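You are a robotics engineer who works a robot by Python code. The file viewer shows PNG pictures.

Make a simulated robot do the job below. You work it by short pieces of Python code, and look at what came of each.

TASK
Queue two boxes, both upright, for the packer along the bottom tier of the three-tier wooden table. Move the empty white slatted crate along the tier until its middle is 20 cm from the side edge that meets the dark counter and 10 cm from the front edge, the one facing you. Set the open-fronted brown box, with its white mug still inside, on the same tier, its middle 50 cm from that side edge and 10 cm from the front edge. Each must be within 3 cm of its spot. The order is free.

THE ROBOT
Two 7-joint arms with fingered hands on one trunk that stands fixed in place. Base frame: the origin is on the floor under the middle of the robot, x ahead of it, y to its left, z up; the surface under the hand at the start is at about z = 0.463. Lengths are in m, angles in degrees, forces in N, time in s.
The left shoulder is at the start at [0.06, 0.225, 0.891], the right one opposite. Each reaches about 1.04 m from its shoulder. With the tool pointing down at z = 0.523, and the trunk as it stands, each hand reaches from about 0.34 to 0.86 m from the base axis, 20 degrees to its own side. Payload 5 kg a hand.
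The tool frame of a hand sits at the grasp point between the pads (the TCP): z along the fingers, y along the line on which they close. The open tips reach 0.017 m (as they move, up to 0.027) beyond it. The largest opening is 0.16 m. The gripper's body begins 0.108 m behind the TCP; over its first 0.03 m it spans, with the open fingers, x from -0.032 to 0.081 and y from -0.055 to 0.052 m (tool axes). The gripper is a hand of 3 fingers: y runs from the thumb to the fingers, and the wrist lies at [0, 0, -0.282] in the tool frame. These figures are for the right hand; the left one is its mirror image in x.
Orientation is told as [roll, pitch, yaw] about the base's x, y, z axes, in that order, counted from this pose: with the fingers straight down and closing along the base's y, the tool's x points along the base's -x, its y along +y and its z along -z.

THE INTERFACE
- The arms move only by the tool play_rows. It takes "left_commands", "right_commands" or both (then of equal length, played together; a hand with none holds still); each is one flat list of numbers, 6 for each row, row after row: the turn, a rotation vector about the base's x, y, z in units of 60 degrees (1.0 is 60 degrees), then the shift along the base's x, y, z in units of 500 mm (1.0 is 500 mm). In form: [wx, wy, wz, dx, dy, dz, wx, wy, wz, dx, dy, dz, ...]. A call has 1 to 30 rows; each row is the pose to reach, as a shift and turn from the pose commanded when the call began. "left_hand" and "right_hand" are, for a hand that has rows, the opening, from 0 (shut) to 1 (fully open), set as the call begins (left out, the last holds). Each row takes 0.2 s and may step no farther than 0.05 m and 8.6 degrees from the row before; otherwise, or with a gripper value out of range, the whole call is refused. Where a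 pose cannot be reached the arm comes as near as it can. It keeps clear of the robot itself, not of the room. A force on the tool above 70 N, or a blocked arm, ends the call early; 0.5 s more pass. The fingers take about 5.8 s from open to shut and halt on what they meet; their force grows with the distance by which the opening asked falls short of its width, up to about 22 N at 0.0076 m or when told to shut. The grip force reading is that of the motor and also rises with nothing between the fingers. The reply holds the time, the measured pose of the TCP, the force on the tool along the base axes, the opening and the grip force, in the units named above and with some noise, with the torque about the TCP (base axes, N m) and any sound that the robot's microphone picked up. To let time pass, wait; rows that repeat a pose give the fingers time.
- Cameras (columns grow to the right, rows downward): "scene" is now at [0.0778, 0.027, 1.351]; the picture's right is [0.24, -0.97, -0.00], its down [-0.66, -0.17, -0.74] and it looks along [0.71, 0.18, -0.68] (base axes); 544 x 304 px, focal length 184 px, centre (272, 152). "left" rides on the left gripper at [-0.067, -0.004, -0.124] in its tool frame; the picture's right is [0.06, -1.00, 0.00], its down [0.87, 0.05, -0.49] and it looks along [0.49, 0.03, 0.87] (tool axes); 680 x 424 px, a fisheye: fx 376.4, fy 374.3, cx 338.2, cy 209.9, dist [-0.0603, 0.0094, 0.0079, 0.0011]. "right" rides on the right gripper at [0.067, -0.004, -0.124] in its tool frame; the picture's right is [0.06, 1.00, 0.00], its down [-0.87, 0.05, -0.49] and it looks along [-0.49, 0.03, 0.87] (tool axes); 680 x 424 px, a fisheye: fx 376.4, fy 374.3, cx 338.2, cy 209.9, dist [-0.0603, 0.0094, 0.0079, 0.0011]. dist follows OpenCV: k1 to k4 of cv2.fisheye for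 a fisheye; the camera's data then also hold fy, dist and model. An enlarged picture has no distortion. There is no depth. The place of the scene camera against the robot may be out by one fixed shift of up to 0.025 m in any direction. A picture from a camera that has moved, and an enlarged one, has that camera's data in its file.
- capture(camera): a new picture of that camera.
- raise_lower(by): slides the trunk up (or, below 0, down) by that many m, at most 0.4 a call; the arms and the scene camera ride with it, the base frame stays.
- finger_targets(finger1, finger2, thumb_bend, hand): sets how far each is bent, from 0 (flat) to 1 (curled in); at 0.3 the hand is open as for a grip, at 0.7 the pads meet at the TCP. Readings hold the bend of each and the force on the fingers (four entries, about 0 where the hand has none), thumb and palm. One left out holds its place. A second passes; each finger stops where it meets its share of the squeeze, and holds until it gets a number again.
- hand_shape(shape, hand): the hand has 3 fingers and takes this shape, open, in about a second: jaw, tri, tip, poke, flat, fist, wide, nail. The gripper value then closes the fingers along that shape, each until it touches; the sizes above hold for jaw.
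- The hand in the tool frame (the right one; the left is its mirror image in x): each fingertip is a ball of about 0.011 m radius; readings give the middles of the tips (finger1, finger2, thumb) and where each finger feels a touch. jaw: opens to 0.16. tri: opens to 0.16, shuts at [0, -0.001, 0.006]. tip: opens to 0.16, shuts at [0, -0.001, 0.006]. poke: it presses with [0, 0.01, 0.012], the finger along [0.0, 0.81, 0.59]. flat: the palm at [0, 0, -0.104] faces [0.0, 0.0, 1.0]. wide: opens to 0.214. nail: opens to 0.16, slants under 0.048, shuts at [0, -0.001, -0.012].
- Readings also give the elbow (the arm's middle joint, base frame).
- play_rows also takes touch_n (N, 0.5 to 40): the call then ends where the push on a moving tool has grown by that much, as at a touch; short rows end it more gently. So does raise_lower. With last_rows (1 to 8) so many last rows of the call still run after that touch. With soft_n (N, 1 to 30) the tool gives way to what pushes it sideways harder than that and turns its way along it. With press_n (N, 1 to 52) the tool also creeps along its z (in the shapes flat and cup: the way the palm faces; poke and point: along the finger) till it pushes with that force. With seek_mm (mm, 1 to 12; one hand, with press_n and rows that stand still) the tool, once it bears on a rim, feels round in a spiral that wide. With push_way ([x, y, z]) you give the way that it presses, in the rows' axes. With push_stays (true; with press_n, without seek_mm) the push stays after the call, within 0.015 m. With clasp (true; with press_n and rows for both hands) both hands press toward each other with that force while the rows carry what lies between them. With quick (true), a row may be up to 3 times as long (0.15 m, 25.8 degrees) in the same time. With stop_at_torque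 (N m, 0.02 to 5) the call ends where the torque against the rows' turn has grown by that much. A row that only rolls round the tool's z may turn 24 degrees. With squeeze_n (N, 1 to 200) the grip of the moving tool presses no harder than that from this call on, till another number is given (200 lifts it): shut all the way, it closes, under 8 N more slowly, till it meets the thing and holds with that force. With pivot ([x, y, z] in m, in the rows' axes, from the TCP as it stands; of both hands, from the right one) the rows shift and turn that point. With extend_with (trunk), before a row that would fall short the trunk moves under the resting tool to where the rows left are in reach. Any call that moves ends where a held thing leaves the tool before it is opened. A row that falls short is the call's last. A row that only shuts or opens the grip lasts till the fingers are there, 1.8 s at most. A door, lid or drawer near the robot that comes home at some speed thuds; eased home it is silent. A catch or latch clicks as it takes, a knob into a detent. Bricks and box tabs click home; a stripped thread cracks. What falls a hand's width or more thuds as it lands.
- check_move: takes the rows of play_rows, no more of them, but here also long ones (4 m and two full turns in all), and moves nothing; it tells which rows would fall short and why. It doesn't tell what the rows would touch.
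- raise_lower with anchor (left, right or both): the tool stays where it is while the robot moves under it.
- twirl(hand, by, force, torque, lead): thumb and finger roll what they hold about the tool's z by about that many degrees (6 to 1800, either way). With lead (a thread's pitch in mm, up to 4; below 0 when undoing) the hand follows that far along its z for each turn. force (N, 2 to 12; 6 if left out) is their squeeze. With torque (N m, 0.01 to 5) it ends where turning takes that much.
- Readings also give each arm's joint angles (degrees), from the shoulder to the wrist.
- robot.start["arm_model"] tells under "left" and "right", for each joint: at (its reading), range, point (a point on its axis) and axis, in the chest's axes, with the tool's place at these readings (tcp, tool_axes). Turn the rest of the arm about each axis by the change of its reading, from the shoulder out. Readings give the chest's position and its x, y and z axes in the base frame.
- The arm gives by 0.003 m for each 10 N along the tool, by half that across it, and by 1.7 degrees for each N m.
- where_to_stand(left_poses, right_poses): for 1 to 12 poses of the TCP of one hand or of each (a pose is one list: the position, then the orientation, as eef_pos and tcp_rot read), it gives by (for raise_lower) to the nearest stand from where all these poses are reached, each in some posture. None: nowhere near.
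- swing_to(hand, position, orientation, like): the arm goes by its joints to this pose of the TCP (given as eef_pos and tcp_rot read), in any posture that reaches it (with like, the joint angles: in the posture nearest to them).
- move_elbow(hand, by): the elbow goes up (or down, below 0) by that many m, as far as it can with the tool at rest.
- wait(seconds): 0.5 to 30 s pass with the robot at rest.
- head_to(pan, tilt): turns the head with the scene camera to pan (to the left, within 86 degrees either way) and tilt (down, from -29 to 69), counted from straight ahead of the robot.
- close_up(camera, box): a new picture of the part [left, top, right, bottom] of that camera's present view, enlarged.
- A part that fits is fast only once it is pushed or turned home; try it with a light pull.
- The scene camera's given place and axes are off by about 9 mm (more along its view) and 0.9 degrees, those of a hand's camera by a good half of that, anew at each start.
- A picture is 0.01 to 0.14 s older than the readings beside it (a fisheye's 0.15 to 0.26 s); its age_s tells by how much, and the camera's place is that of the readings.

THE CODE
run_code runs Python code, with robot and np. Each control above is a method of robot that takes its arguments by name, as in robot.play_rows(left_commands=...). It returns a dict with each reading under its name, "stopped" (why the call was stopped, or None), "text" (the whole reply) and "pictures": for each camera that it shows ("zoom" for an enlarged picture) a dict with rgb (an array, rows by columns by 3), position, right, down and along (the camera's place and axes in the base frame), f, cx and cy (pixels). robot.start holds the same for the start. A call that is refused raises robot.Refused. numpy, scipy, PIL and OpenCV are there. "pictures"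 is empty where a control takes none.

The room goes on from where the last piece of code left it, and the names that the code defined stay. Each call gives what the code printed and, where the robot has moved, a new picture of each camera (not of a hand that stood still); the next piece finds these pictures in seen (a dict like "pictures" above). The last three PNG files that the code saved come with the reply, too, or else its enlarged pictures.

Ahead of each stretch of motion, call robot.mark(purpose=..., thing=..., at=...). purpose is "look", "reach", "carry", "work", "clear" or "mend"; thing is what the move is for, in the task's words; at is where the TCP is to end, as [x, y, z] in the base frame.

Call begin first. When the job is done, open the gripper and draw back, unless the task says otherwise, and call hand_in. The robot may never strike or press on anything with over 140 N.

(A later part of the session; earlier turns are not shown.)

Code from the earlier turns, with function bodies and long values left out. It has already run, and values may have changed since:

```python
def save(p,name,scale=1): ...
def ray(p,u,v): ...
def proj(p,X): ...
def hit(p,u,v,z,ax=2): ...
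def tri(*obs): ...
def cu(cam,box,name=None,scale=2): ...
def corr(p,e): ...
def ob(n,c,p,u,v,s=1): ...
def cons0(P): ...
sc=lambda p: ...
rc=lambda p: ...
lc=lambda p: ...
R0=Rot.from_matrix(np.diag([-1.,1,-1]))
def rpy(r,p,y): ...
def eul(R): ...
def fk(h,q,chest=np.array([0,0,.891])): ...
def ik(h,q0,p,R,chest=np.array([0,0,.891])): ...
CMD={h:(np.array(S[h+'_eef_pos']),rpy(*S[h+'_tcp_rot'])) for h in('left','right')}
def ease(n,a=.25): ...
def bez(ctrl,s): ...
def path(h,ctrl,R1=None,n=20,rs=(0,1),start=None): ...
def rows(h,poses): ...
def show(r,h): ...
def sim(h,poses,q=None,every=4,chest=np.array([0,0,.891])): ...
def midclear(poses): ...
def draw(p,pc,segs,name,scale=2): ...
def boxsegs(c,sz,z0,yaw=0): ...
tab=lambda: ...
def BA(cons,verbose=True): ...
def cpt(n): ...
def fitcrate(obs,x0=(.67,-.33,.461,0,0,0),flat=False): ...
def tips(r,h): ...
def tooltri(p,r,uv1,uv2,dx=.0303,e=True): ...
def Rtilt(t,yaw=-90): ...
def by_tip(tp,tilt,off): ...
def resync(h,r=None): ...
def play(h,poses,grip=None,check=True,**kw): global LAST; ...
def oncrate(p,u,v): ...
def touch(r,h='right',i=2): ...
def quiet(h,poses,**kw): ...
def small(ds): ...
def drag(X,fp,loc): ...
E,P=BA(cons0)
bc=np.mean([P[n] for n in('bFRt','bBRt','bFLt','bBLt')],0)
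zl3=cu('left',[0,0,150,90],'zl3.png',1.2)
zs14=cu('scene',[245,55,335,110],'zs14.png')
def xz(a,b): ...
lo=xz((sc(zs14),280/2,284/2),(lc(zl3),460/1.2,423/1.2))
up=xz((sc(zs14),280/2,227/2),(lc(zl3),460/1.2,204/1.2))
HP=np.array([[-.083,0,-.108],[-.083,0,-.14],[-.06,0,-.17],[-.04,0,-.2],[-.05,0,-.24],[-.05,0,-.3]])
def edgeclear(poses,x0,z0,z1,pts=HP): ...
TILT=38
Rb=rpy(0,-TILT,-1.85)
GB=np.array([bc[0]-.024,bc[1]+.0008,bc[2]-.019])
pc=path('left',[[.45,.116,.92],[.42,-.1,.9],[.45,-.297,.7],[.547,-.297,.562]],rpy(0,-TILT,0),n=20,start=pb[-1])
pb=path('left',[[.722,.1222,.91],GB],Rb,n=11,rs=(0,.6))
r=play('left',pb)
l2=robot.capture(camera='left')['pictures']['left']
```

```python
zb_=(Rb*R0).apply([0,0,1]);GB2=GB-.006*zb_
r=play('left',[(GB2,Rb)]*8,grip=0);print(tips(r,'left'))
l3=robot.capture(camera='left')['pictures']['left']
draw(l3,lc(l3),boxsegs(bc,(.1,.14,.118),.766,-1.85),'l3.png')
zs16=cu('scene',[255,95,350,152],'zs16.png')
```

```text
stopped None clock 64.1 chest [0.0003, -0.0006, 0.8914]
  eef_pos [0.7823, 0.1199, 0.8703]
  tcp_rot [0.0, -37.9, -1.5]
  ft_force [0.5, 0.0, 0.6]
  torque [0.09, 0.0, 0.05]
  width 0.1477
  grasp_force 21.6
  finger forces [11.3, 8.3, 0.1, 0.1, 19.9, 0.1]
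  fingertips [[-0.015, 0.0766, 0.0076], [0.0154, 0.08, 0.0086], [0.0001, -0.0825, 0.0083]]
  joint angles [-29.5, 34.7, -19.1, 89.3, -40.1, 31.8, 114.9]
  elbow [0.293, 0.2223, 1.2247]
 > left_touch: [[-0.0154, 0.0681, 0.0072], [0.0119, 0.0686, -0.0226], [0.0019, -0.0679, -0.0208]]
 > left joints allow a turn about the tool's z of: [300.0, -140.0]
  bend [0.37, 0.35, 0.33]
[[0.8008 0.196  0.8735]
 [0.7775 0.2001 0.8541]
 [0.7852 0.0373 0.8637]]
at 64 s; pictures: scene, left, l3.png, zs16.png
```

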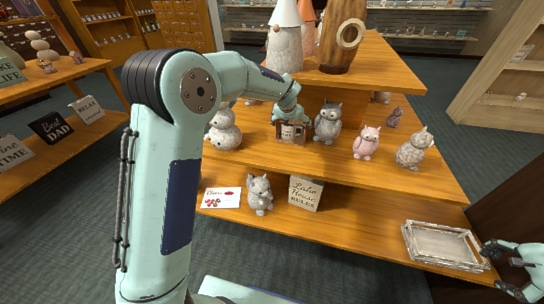

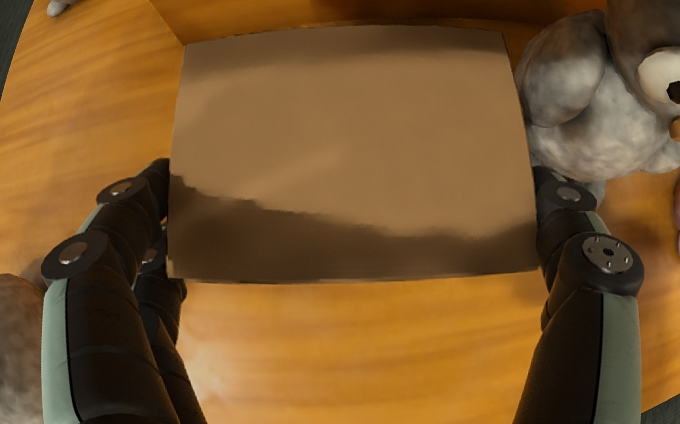

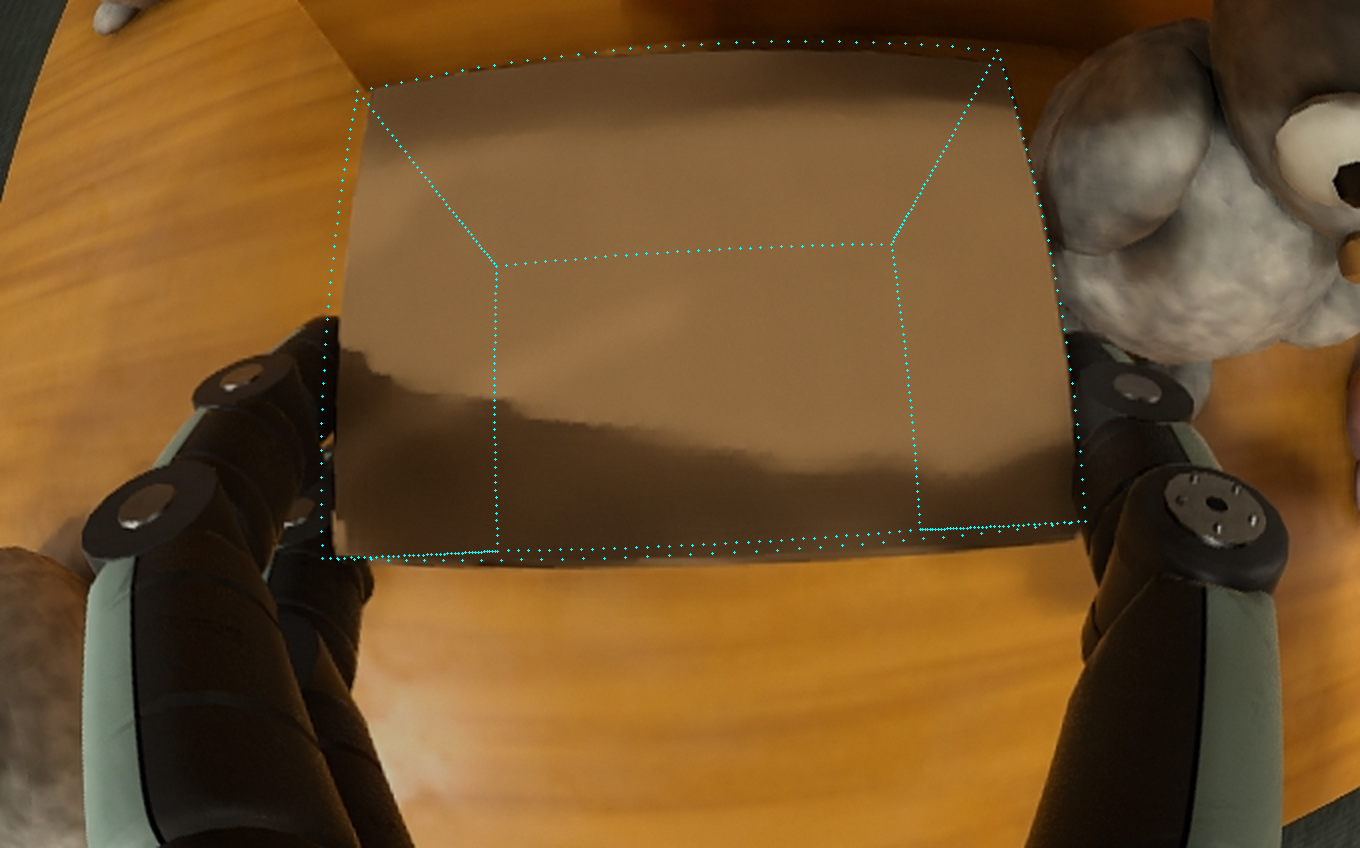

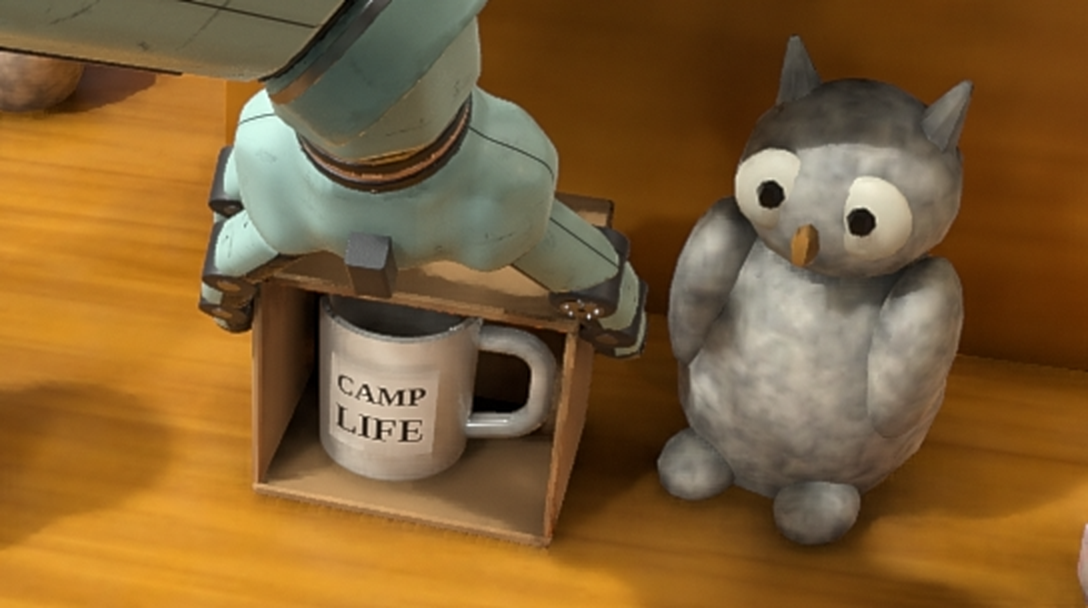

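```python
PL=np.array([P['A'][0]+.001+.10+(GB2[0]-bc[0]),P['A'][1]+.50+(GB2[1]-bc[1]),GB2[2]-(P['C'][2]-P['A'][2])]);print(PL)
robot.mark(purpose='carry',thing='open-fronted brown box',at=[float(x) for x in PL])
ps=path('left',[GB2+[-.004,0,.014],GB2+[-.07,0,.018]],n=7);print(edgeclear(ps,lo[0],lo[2],up[2]))
r=play('left',ps);print(tips(r,'left'))
l4=robot.capture(camera='left')['pictures']['left'];d=np.array(r['left_eef_pos'])-[0.7823, 0.1199, 0.8703]
draw(l4,lc(l4),boxsegs(bc+d,(.1,.14,.118),.766+d[2],-1.85),'l4.png')
zs17=cu('scene',[255,100,350,160],'zs17.png')
```

```text
[ 0.5439 -0.2963  0.5662]
[0.024, 0.029, 0.04, 0.046, 0.055, 0.064, 0.069]
stopped None clock 66.0 chest [0.0005, -0.0006, 0.8913]
  eef_pos [0.7121, 0.12, 0.8872]
  tcp_rot [-0.3, -37.8, -1.5]
  ft_force [-0.1, 0.0, -2.7]
  torque [-0.04, 0.07, 0.02]
  width 0.1477
  grasp_force 22.5
  finger forces [11.5, 7.4, 0.0, 0.0, 19.2, 0.0]
  fingertips [[-0.015, 0.0766, 0.0076], [0.0156, 0.0807, 0.0091], [0.0001, -0.0825, 0.0083]]
  joint angles [-37.4, 25.8, -23.6, 102.3, -46.0, 30.2, 123.4]
  elbow [0.2342, 0.2374, 1.2529]
 > left_touch: [[-0.0154, 0.0682, 0.0076], [0.0116, 0.0689, -0.0217], [0.002, -0.0671, -0.0213]]
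 > left joints allow a turn about the tool's z of: [310.0, -150.0]
  bend [0.37, 0.35, 0.33]
[[0.7309 0.1961 0.8901]
 [0.7077 0.2008 0.8701]
 [0.7147 0.0374 0.8809]]
at 66 s; pictures: scene, left, l4.png, zs17.png
```

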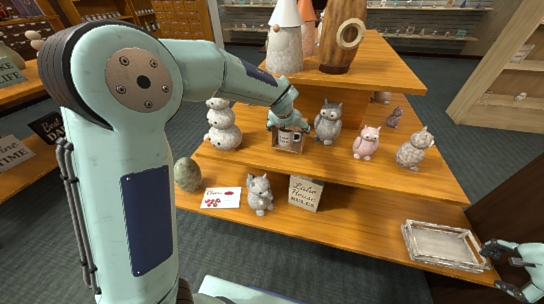

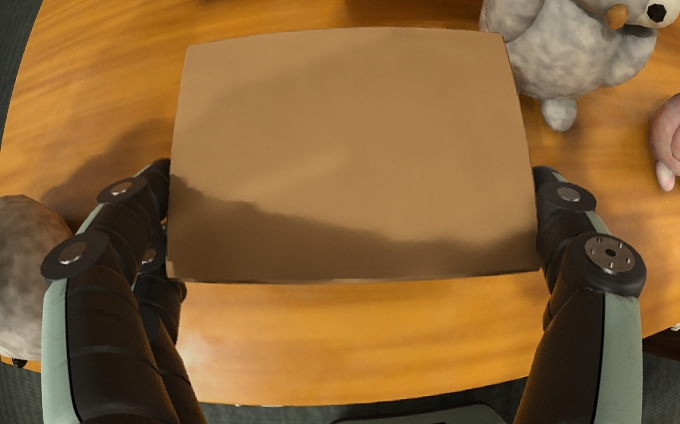

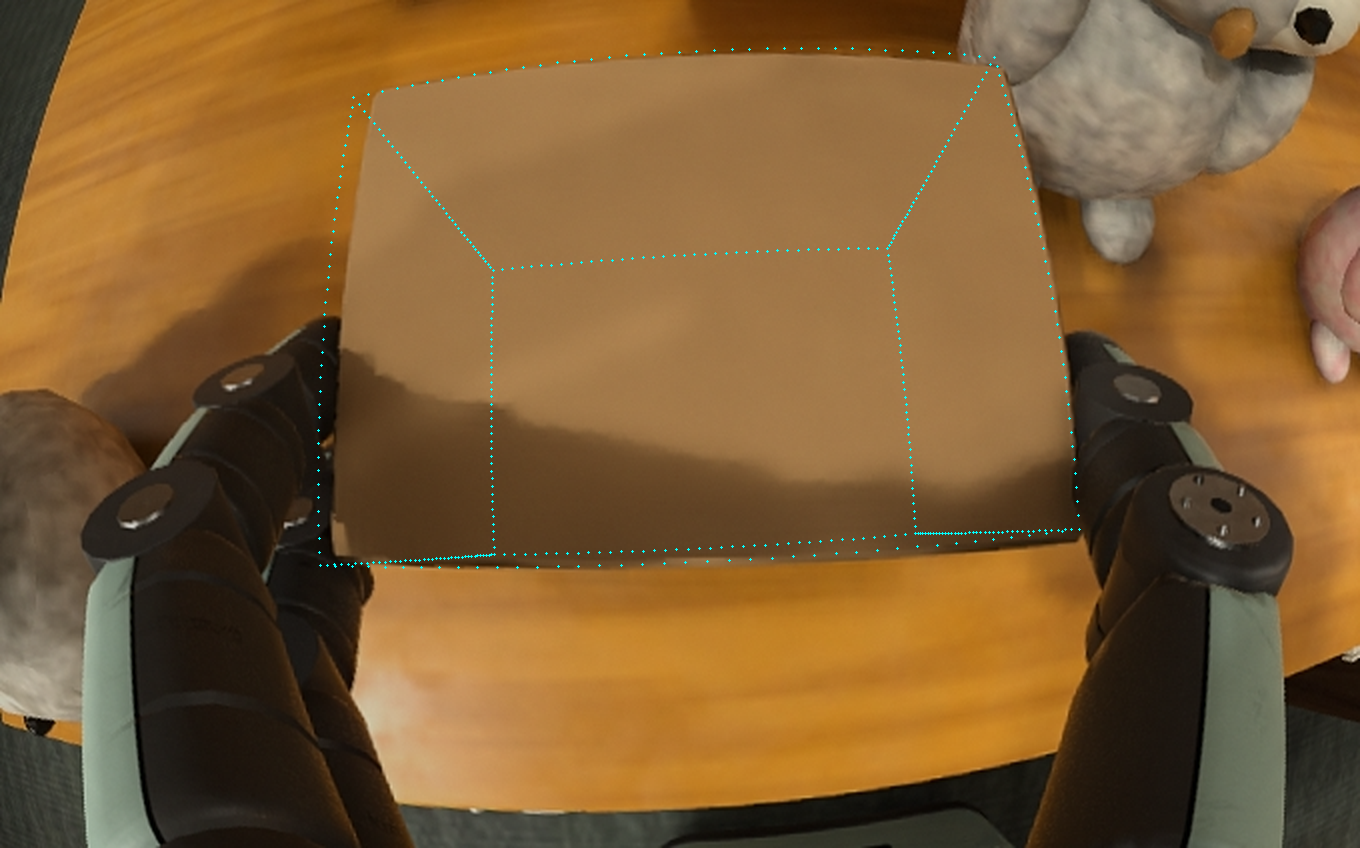

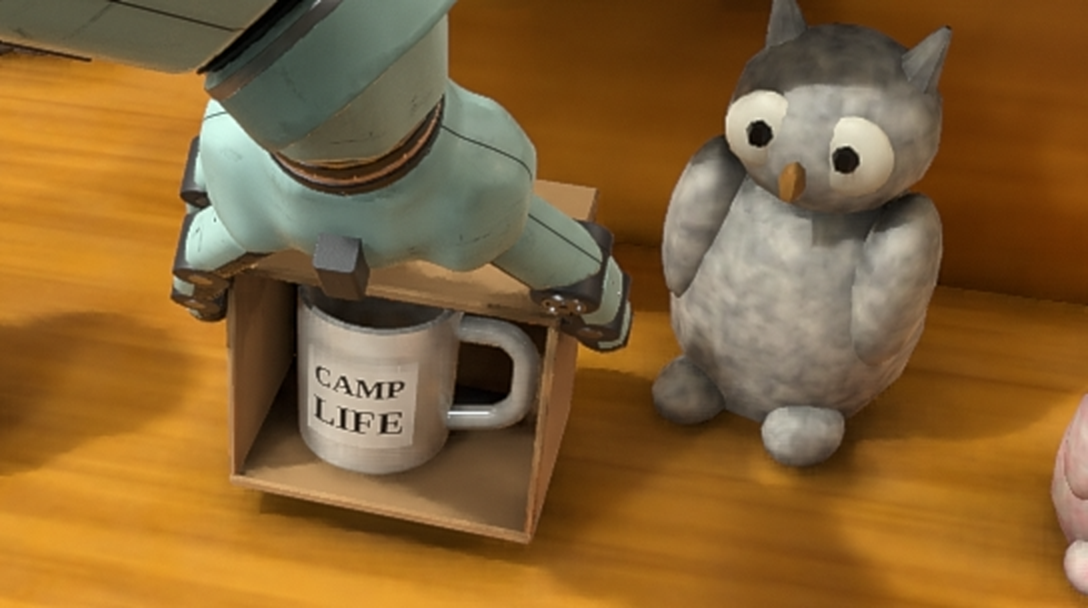

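```python
PL=np.array([.572-.027,-.297+.003,.8703-(P['C'][2]-P['A'][2])]);Rp=rpy(0,-TILT,0)
pc=path('left',[[.48,.09,.94],[.41,-.08,.92],[.42,-.28,.68],[PL[0],PL[1],.63],PL+[0,0,.013]],Rp,n=30)
def boxclear(poses):
    out=[]
    for p,R in poses:
        dx=max(.592-(p[0]+.079),0);dz=max(.738-(p[2]+.014),(p[2]-.105)-.767,0);out.append(round(float(np.hypot(dx,dz)),3))
    return out
print(boxclear(pc));print(edgeclear(pc,.592,.738,.767));print(np.array([p for p,R in pc])[::3])
assert min(boxclear(pc)[3:])>.02 and min(edgeclear(pc,.592,.738,.767))>.03
robot.mark(purpose='carry',thing='open-fronted brown box',at=[float(x) for x in PL])
r=play('left',pc)
l5=robot.capture(camera='left')['pictures']['left'];d=np.array(r['left_eef_pos'])-[0.7823, 0.1199, 0.8703]
draw(l5,lc(l5),boxsegs(bc+d,(.1,.14,.118),.766+d[2],0)+tab(),'l5.png')
zs18=cu('scene',[310,180,430,260],'zs18.png')
```

```text
[0.016, 0.018, 0.021, 0.025, 0.029, 0.032, 0.035, 0.035, 0.033, 0.028, 0.021, 0.022, 0.032, 0.041, 0.048, 0.052, 0.054, 0.054, 0.052, 0.048, 0.042, 0.04, 0.049, 0.066, 0.085, 0.104, 0.12, 0.132, 0.141, 0.144]
[0.258, 0.259, 0.262, 0.266, 0.27, 0.274, 0.276, 0.277, 0.278, 0.277, 0.275, 0.271, 0.264, 0.256, 0.245, 0.233, 0.22, 0.205, 0.189, 0.172, 0.154, 0.135, 0.116, 0.097, 0.08, 0.067, 0.057, 0.052, 0.052, 0.053]
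[[ 0.7097  0.1193  0.8883]
 [ 0.6679  0.1114  0.897 ]
 [ 0.5947  0.0834  0.9067]
 [ 0.526   0.0299  0.8999]
 [ 0.4812 -0.0391  0.8701]
 [ 0.461  -0.1105  0.8232]
 [ 0.4611 -0.1772  0.7661]
 [ 0.4791 -0.2355  0.7028]
 [ 0.5134 -0.2786  0.6388]
 [ 0.5426 -0.2935  0.5916]]
stopped None clock 72.3 chest [0.0006, -0.0005, 0.8894]
  eef_pos [0.5435, -0.2944, 0.5808]
  tcp_rot [0.0, -37.9, 0.1]
  ft_force [-0.3, -0.3, -1.8]
  torque [0.05, 0.08, 0.01]
  width 0.1458
  grasp_force 22.0
  finger forces [11.7, 5.7, 0.0, 0.0, 17.6, 0.0]
  fingertips [[-0.0152, 0.0741, 0.0084], [0.0145, 0.0778, 0.0099], [-0.0004, -0.0839, 0.0064]]
  joint angles [-84.1, 87.0, -42.7, 84.7, -1.3, 22.5, 150.6]
  elbow [0.1275, -0.1514, 1.021]
 > left_touch: [[-0.0146, 0.067, 0.0065], [0.0123, 0.0676, -0.0218], [0.0028, -0.0688, -0.0211]]
 > left joints allow a turn about the tool's z of: [360.0, -20.0]
  bend [0.38, 0.36, 0.33]
at 72 s; pictures: scene, left, l5.png, zs18.png
```

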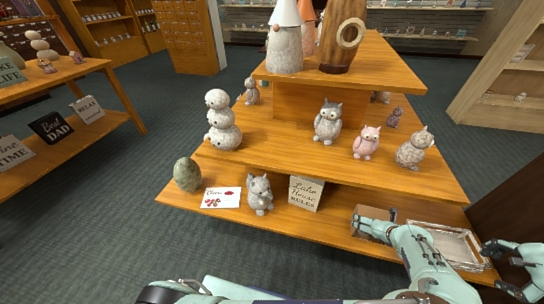

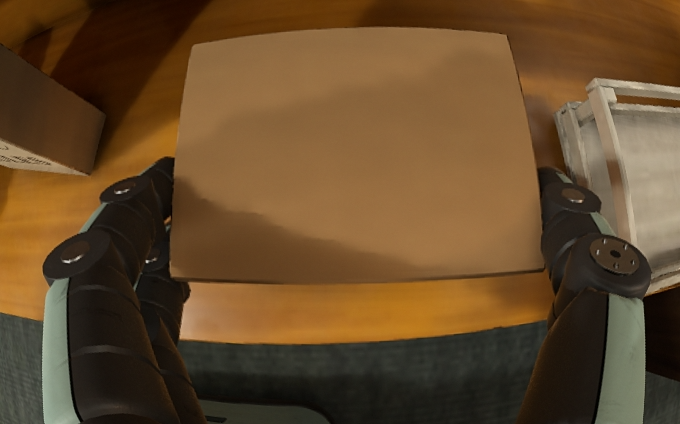

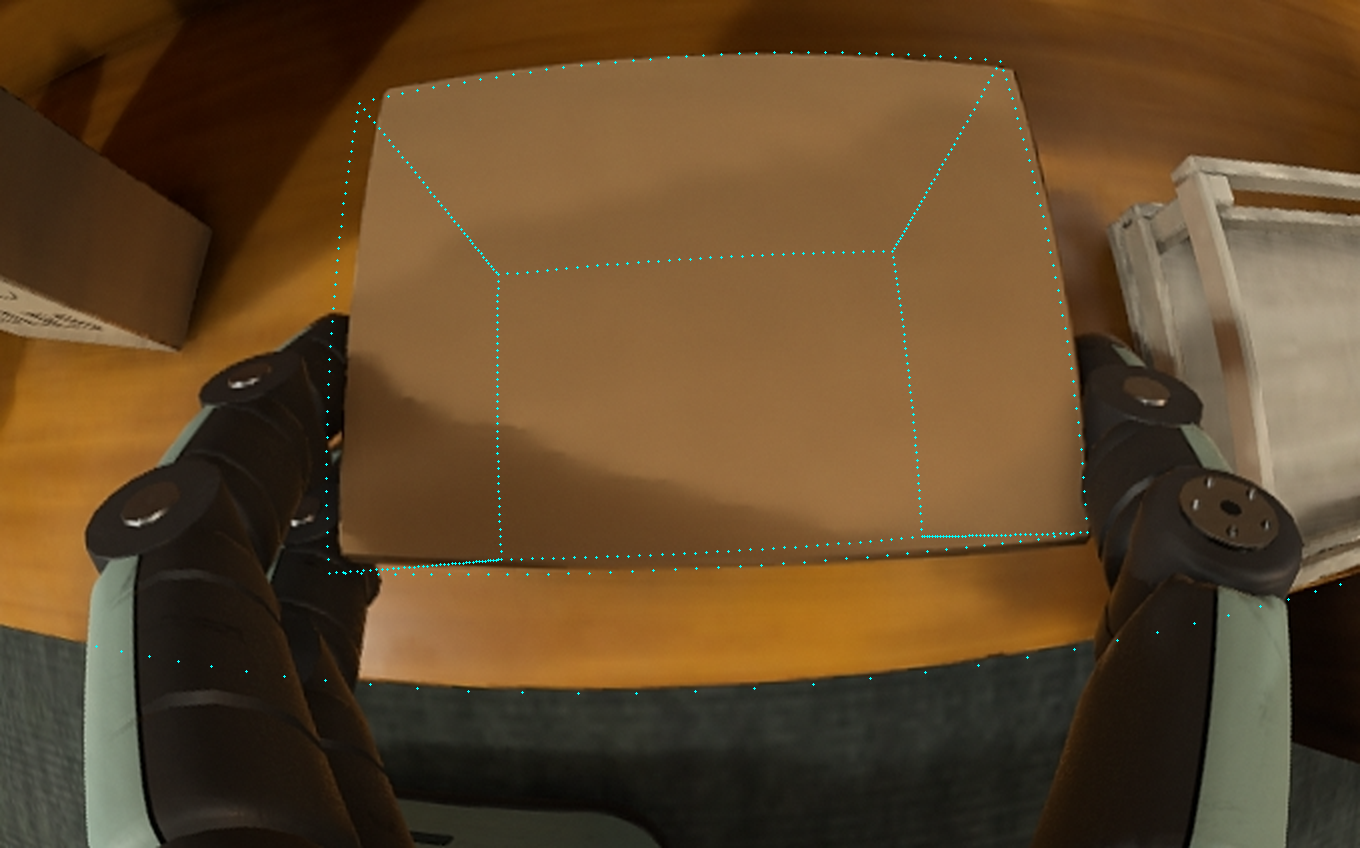

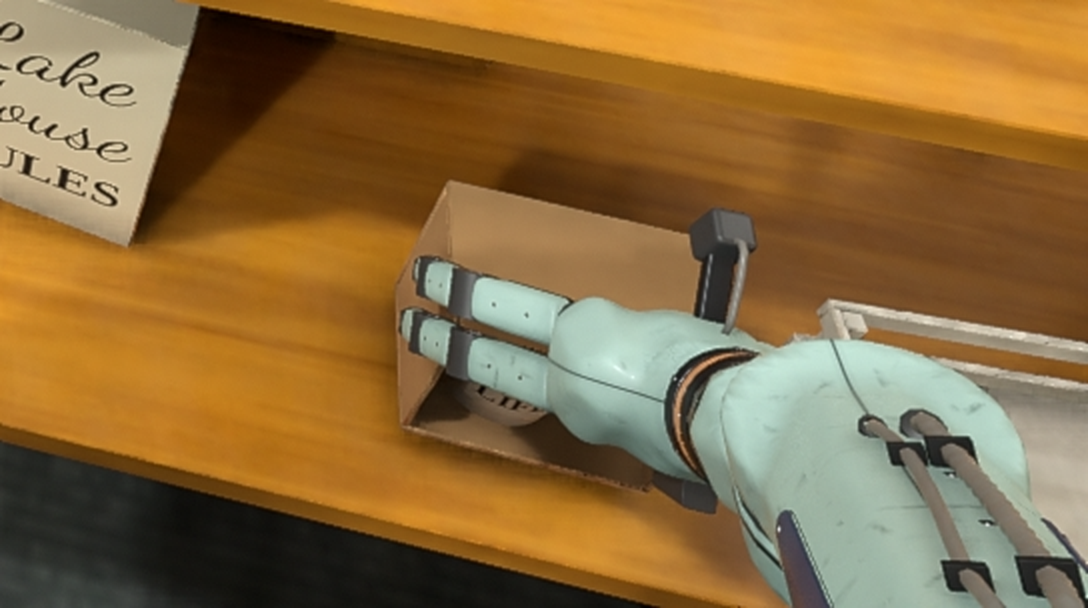

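```python
p=CMD['left'][0]
r=play('left',[(p+[0,0,-z],Rp) for z in(.004,.008,.011,.013,.0145,.016,.0175)],touch_n=3)
```

```text
stopped stopped in row 6 (left hand): the force on the tool changed by as much as was asked; the commanded pose now lies on the row's line, as far along as the tool got clock 74.0 chest [0.0006, -0.0004, 0.8894]
  eef_pos [0.5449, -0.2931, 0.568]
  tcp_rot [0.2, -37.9, -0.2]
  ft_force [-0.4, -0.1, -0.1]
  torque [0.08, -0.03, 0.05]
  width 0.1463
  grasp_force 21.9
  finger forces [11.7, 4.9, 0.0, 0.0, 16.6, 0.0]
  fingertips [[-0.0152, 0.0741, 0.0084], [0.0156, 0.0792, 0.0105], [-0.0004, -0.0839, 0.0064]]
  joint angles [-84.1, 88.6, -42.7, 84.3, -0.7, 21.7, 151.2]
  elbow [0.127, -0.1557, 1.0053]
 > left_touch: [[-0.0139, 0.067, 0.0075], [0.0115, 0.0678, -0.0221], [0.0025, -0.0687, -0.0216]]
 > left joints allow a turn about the tool's z of: [360.0, -10.0]
 > stopped in row 6 (left hand): the force on the tool changed by as much as was asked; the commanded pose now lies on the row's line, as far along as the tool got
  bend [0.38, 0.36, 0.33]
at 74 s; pictures: scene, left
```

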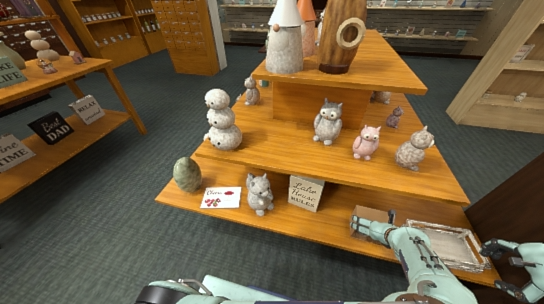

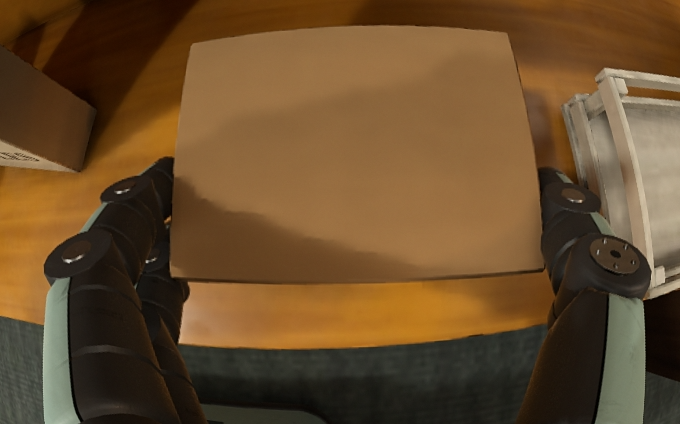

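```python
p=CMD['left'][0];zp=(Rp*R0).apply([0,0,1]);end=[.43,-.12,.71]
robot.mark(purpose='clear',thing='open-fronted brown box',at=end)
r=play('left',[CMD['left']],grip=1)
if max(r['left_finger forces'])<1.5:
    ps=path('left',[p-.09*zp,p-.17*zp,end],n=14)
    t=robot.check_move(left_commands=rows('left',ps))['text'];print(t)
    if 'every row' in t:
        r=robot.play_rows(left_commands=rows('left',ps),right_commands=[0.]*6*len(ps),right_hand=1);LAST=r;CMD['left']=ps[-1];show(r,'left');print(r['right_width'],r['right_finger forces'])
l6=robot.capture(camera='left')['pictures']['left'];save(l6,'l6.png',2)
zs19=cu('scene',[335,190,425,245],'zs19.png')
zs20=cu('scene',[380,205,520,295],'zs20.png')
```

```text
stopped None clock 75.6 chest [0.0005, -0.0003, 0.8894]
  eef_pos [0.5438, -0.2925, 0.5683]
  tcp_rot [0.0, -38.0, 0.1]
  ft_force [0.3, -0.5, -0.5]
  torque [-0.01, 0.03, -0.02]
  width 0.1598
  grasp_force 0.1
  finger forces [0.1, 0.0, 0.1, 0.1, 0.2, 0.1]
  fingertips [[-0.015, 0.09, 0.0067], [0.0158, 0.0911, 0.0058], [0.0003, -0.0933, 0.0053]]
  joint angles [-84.0, 88.4, -42.6, 84.6, -0.5, 21.2, 151.3]
  elbow [0.1269, -0.1548, 1.0083]
 > left_touch: [-, -, [0.0041, -0.0716, -0.023]]
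 > left joints allow a turn about the tool's z of: [360.0, -10.0]
  bend [0.3, 0.3, 0.3]
left hand would fall short: row 10, 11, 12, 13, 14 (row 10: the arm would meet the robot's body; short by 0.026 m and 0.0 degrees; another posture of the arm reaches the last pose; with extend_with the robot looks for a place from which the rows are in reach)
left fingertips at the last pose, as now bent (base frame): [[0.445, -0.03, 0.713], [0.421, -0.029, 0.696], [0.432, -0.213, 0.706]]
at 76 s; pictures: scene, left, l6.png, zs19.png, zs20.png
```

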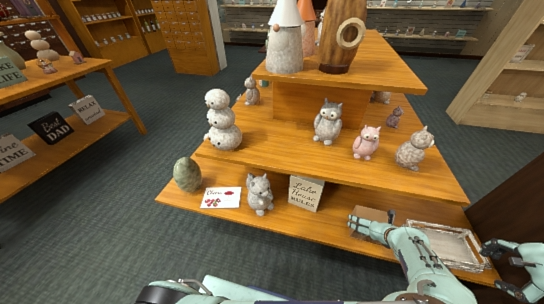

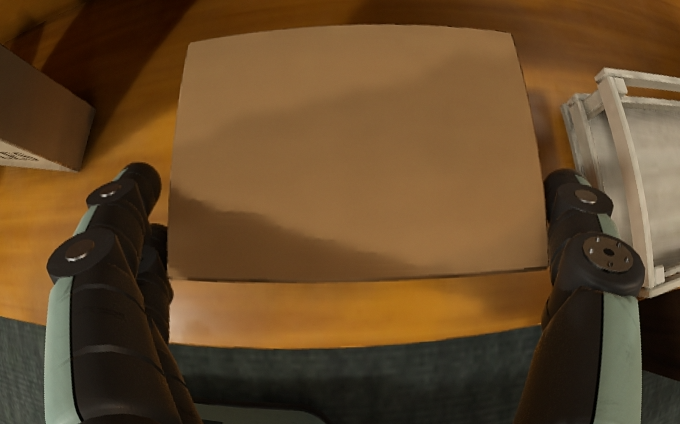

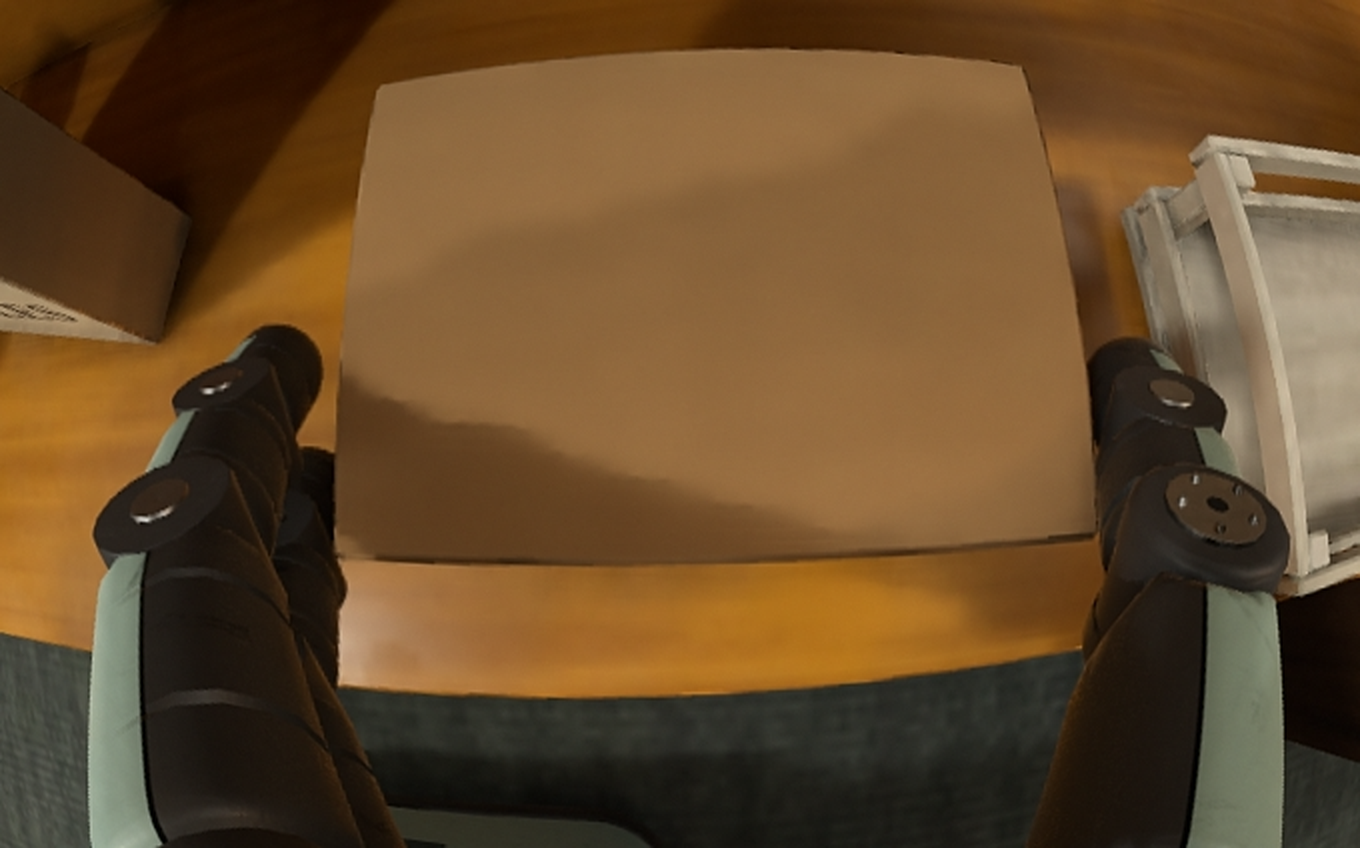

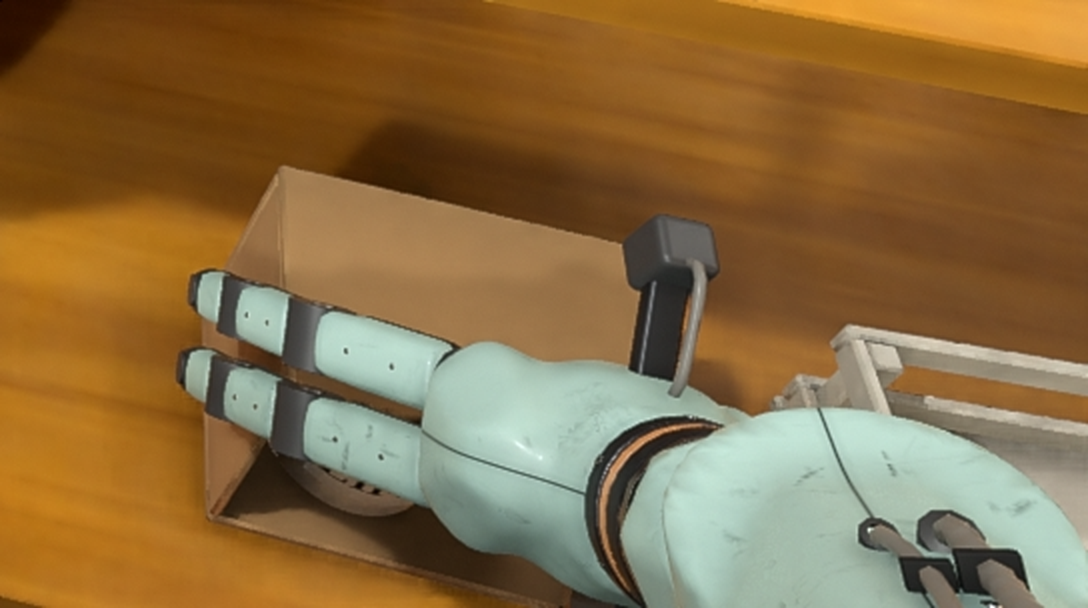

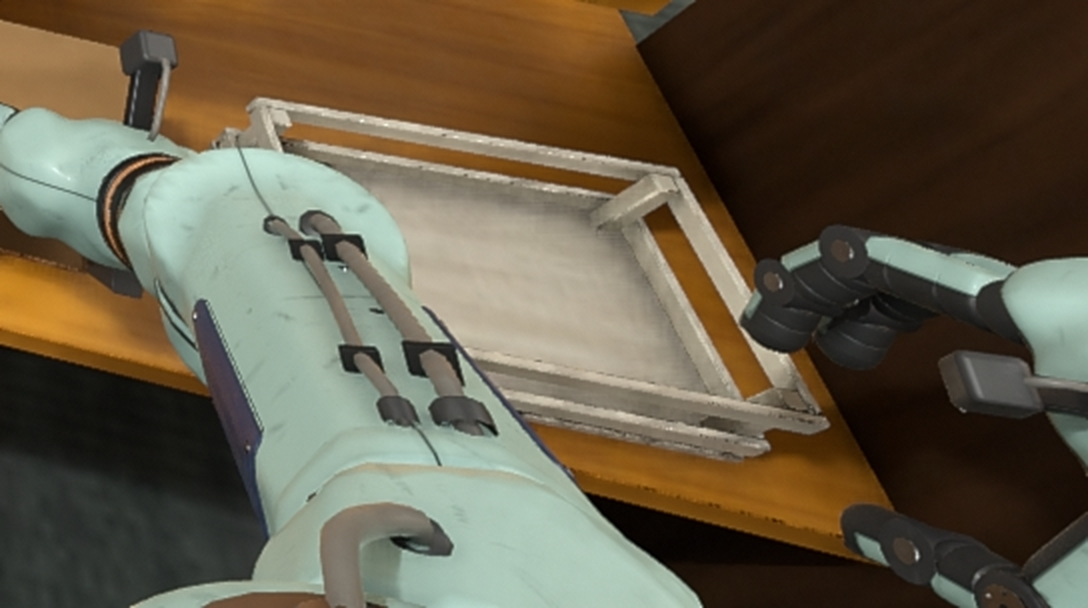

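```python
end=[.45,-.13,.68]
ps=path('left',[p-.08*zp+[0,-.004,0],[.45,-.29,.67],end],rpy(0,-12,0),n=14,rs=(.12,.9))
print(edgeclear(ps,.592,.738,.767));sim('left',ps)
t=robot.check_move(left_commands=rows('left',ps))['text'];print(t)
assert 'every row' in t and min(edgeclear(ps,.592,.738,.767))>.04
robot.mark(purpose='clear',thing='open-fronted brown box',at=end)
r=robot.play_rows(left_commands=rows('left',ps),right_commands=[0.]*6*len(ps),right_hand=1);LAST=r;CMD['left']=ps[-1];show(r,'left');print(r['right_width'],r['right_finger forces'])
l6=robot.capture(camera='left')['pictures']['left'];save(l6,'l6.png',2)
zs19=cu('scene',[335,190,425,245],'zs19.png')
zs20=cu('scene',[340,190,520,295],'zs20.png')
```

```text
[0.059, 0.063, 0.07, 0.078, 0.086, 0.093, 0.098, 0.1, 0.099, 0.097, 0.092, 0.09, 0.091, 0.091]
0 [ 0.542 -0.293  0.572] [-84.  88. -43.  85.  -1.  22. 151.] el [ 0.13 -0.15  1.01] wr [ 0.37 -0.29  0.79] 0.0
4 [ 0.491 -0.284  0.631] [-85.  76. -39.  91.  -3.  29. 144.] el [ 0.12 -0.12  1.09] wr [ 0.35 -0.28  0.87] 0.0
8 [ 0.456 -0.213  0.67 ] [-79.  61. -33. 103.  -4.  33. 134.] el [ 0.15 -0.05  1.17] wr [ 0.36 -0.21  0.94] 0.0
12 [ 0.45  -0.135  0.68 ] [-71.  51. -31. 111.  -5.  34. 125.] el [0.19 0.01 1.21] wr [ 0.39 -0.13  0.96] 0.0
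13 [ 0.45 -0.13  0.68] [-71.  51. -31. 112.  -5.  33. 125.] el [0.19 0.01 1.21] wr [ 0.39 -0.13  0.96] 0.0
every row is in reach
left fingertips at the last pose, as now bent (base frame): [[0.465, -0.04, 0.676], [0.435, -0.039, 0.67], [0.451, -0.223, 0.675]]
stopped None clock 78.8 chest [0.0005, -0.0003, 0.8893]
  eef_pos [0.4476, -0.1294, 0.6785]
  tcp_rot [-0.2, -12.6, 0.0]
  ft_force [-0.8, 0.6, 0.3]
  torque [-0.01, 0.01, 0.03]
  width 0.1591
  grasp_force 0.1
  finger forces [0.0, 0.0, 0.0, 0.0, 0.0, 0.0]
  fingertips [[-0.015, 0.09, 0.0067], [0.0158, 0.0911, 0.0058], [-0.0005, -0.0916, 0.0045]]
  joint angles [-71.4, 50.9, -31.3, 112.5, -5.2, 32.4, 125.7]
  elbow [0.186, 0.0122, 1.2105]
 > left joints allow a turn about the tool's z of: [340.0, -100.0]
 > right joints allow a turn about the tool's z of: [350.0, -160.0]
0.1599 [0.0, 0.1, 0.1, 0.1, 0.1, 0.0]
at 79 s; pictures: scene, right, left, l6.png, zs19.png, zs20.png
```

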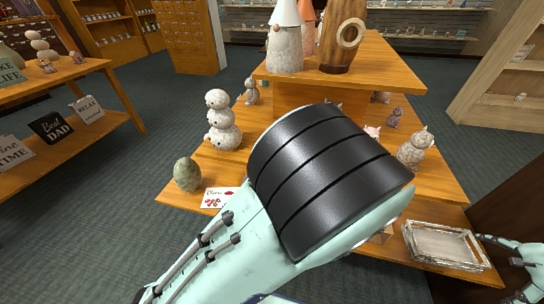

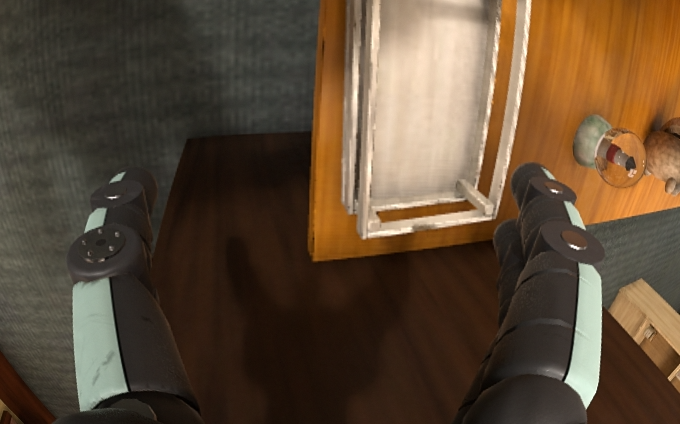

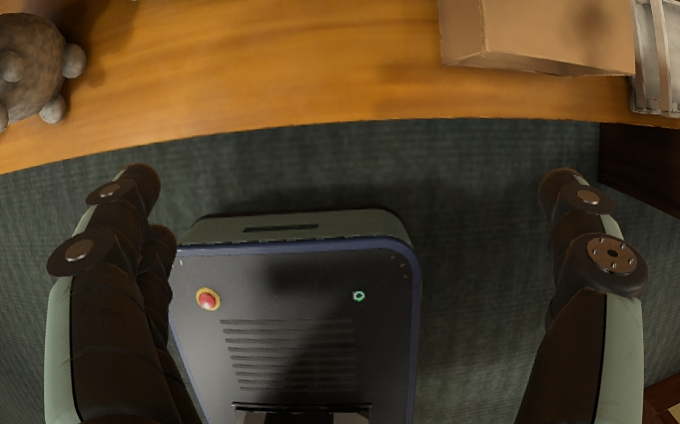

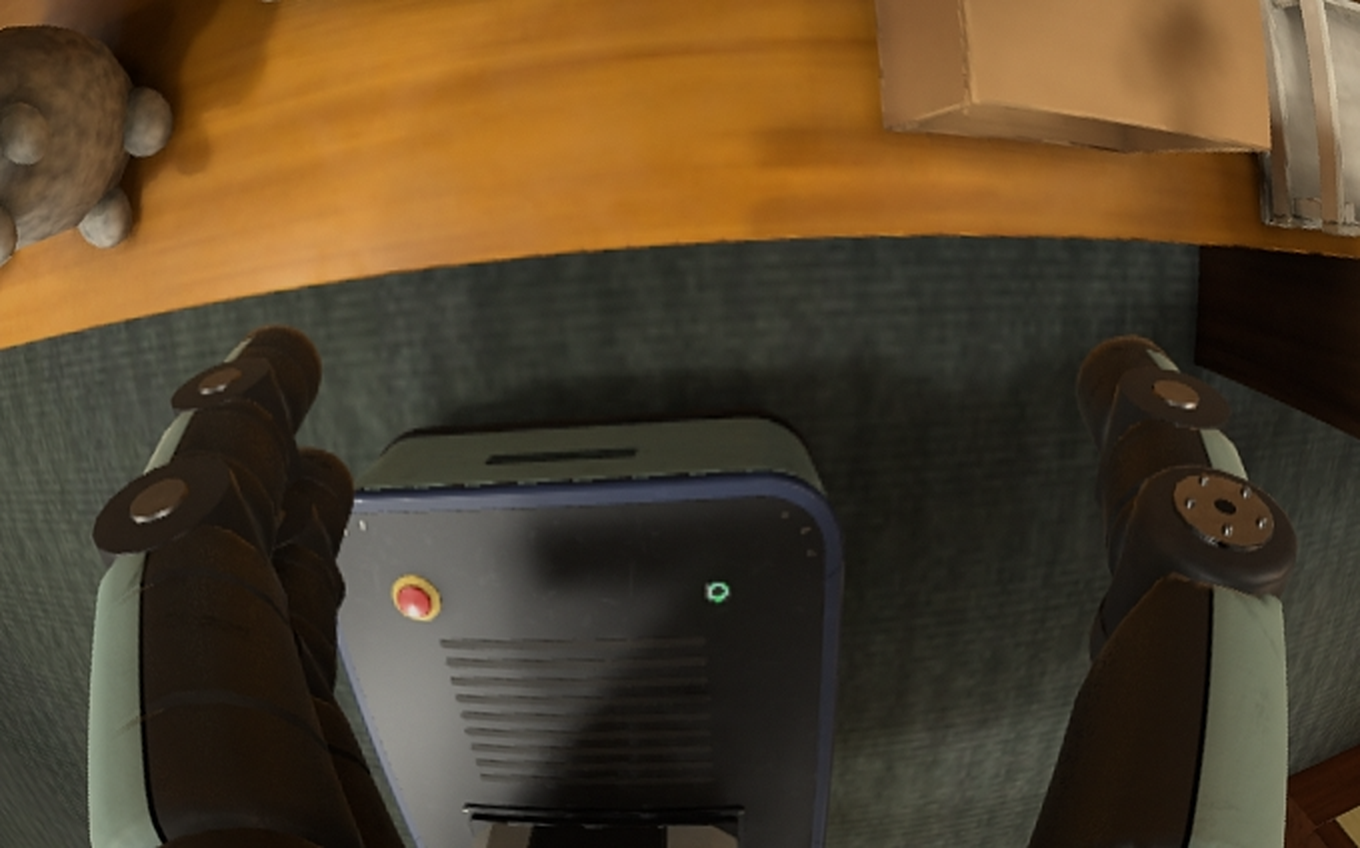

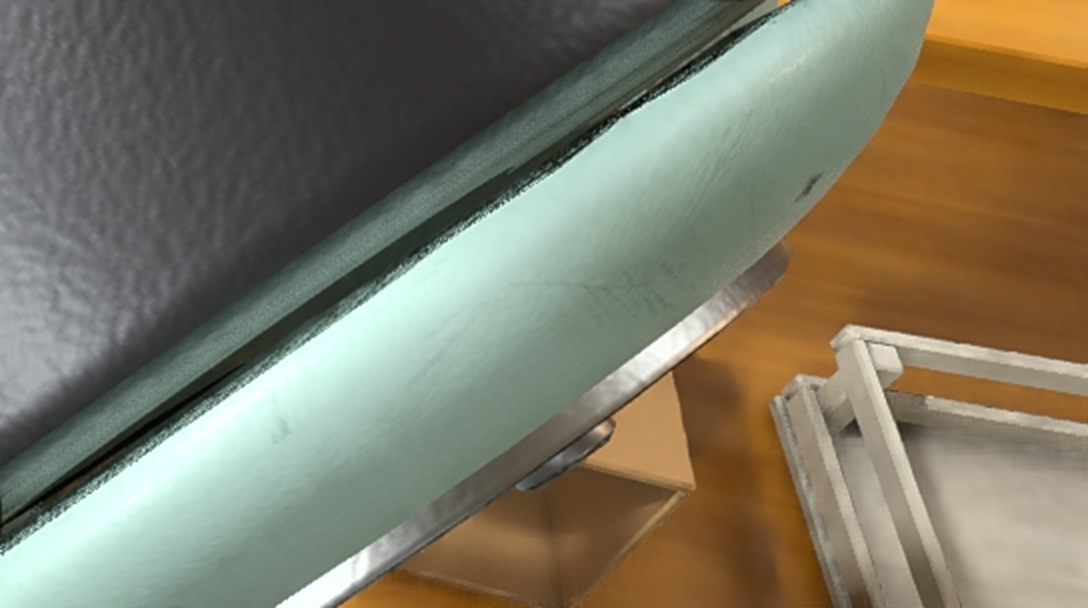

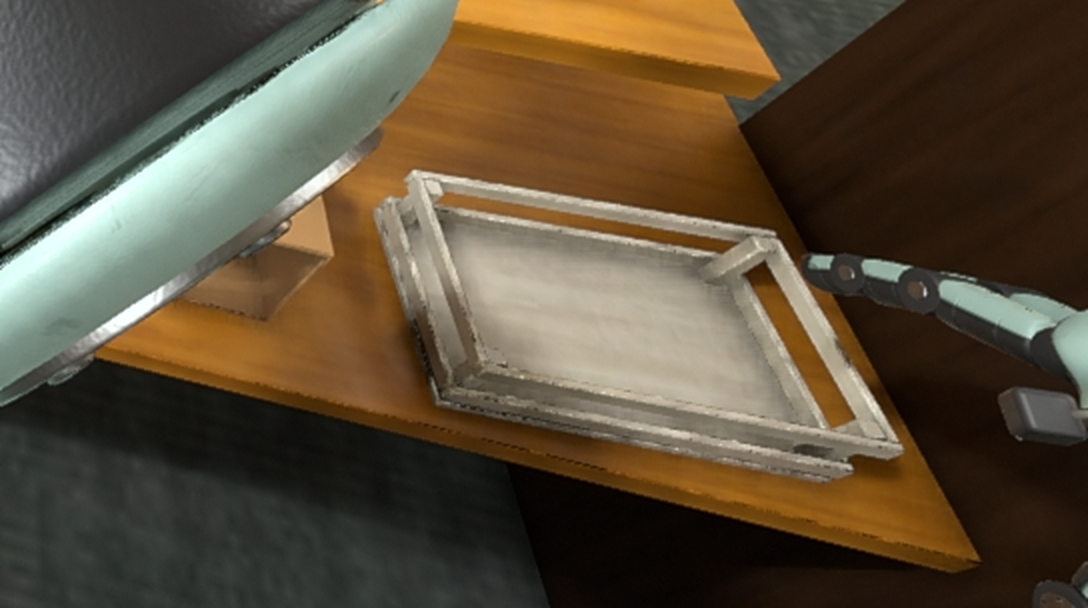

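```python
z0=P['A'][2];cor=hit(sc(zs20),981/2,560/2,z0);e1=hit(sc(zs20),270/2,387/2,z0);print('corner',cor,'front edge',e1)
o=[(n,sc(zs20),u/2,v/2) for n,u,v in(('FLb',435,404),('FLt',483,368),('BLt',413,170),('BRt',775,231),('FRb',828,483),('FRt',904,451),('BLb',372,212))]
X=fitcrate(o,flat=True);print('crate from front, side',X[:2]-cor[:2])
FL=hit(lc(l6),884/2,130/2,z0);FR=hit(sc(zs20),270/2,321/2,z0);FRt=tri((sc(zs20),334/2,256/2),(lc(l6),1270/2,151/2));print(FL,FR,FRt)
w=(FL-FR)[:2];w/=np.linalg.norm(w);c=(FL+FR)[:2]/2+.05*np.array([w[1],-w[0]]);ef=hit(lc(l6),1000/2,235/2,z0)
print('box from front',c[0]-ef[0],c[0]-e1[0],'from side',c[1]-cor[1])
```

```text
corner [ 0.4711 -0.7981  0.4628] front edge [ 0.4701 -0.3588  0.4628]
crate [ 0.5679 -0.596   0.4616 -0.0088  0.003   2.5543] res [0.8 1.2 1.  1.9 1.6 0.8 1.8]
crate from front, side [0.0968 0.2021]
[ 0.5255 -0.2253  0.4628] [ 0.5204 -0.3675  0.4628] (array([ 0.5199, -0.366 ,  0.5793]), [0.0005, 0.0005])
box from front 0.0987951618688852 0.10276133189650977 from side 0.4999091205548939
at 79 s; pictures: none, as the robot has not moved
```

Request:
hand_in()

```text
Handed in.
```

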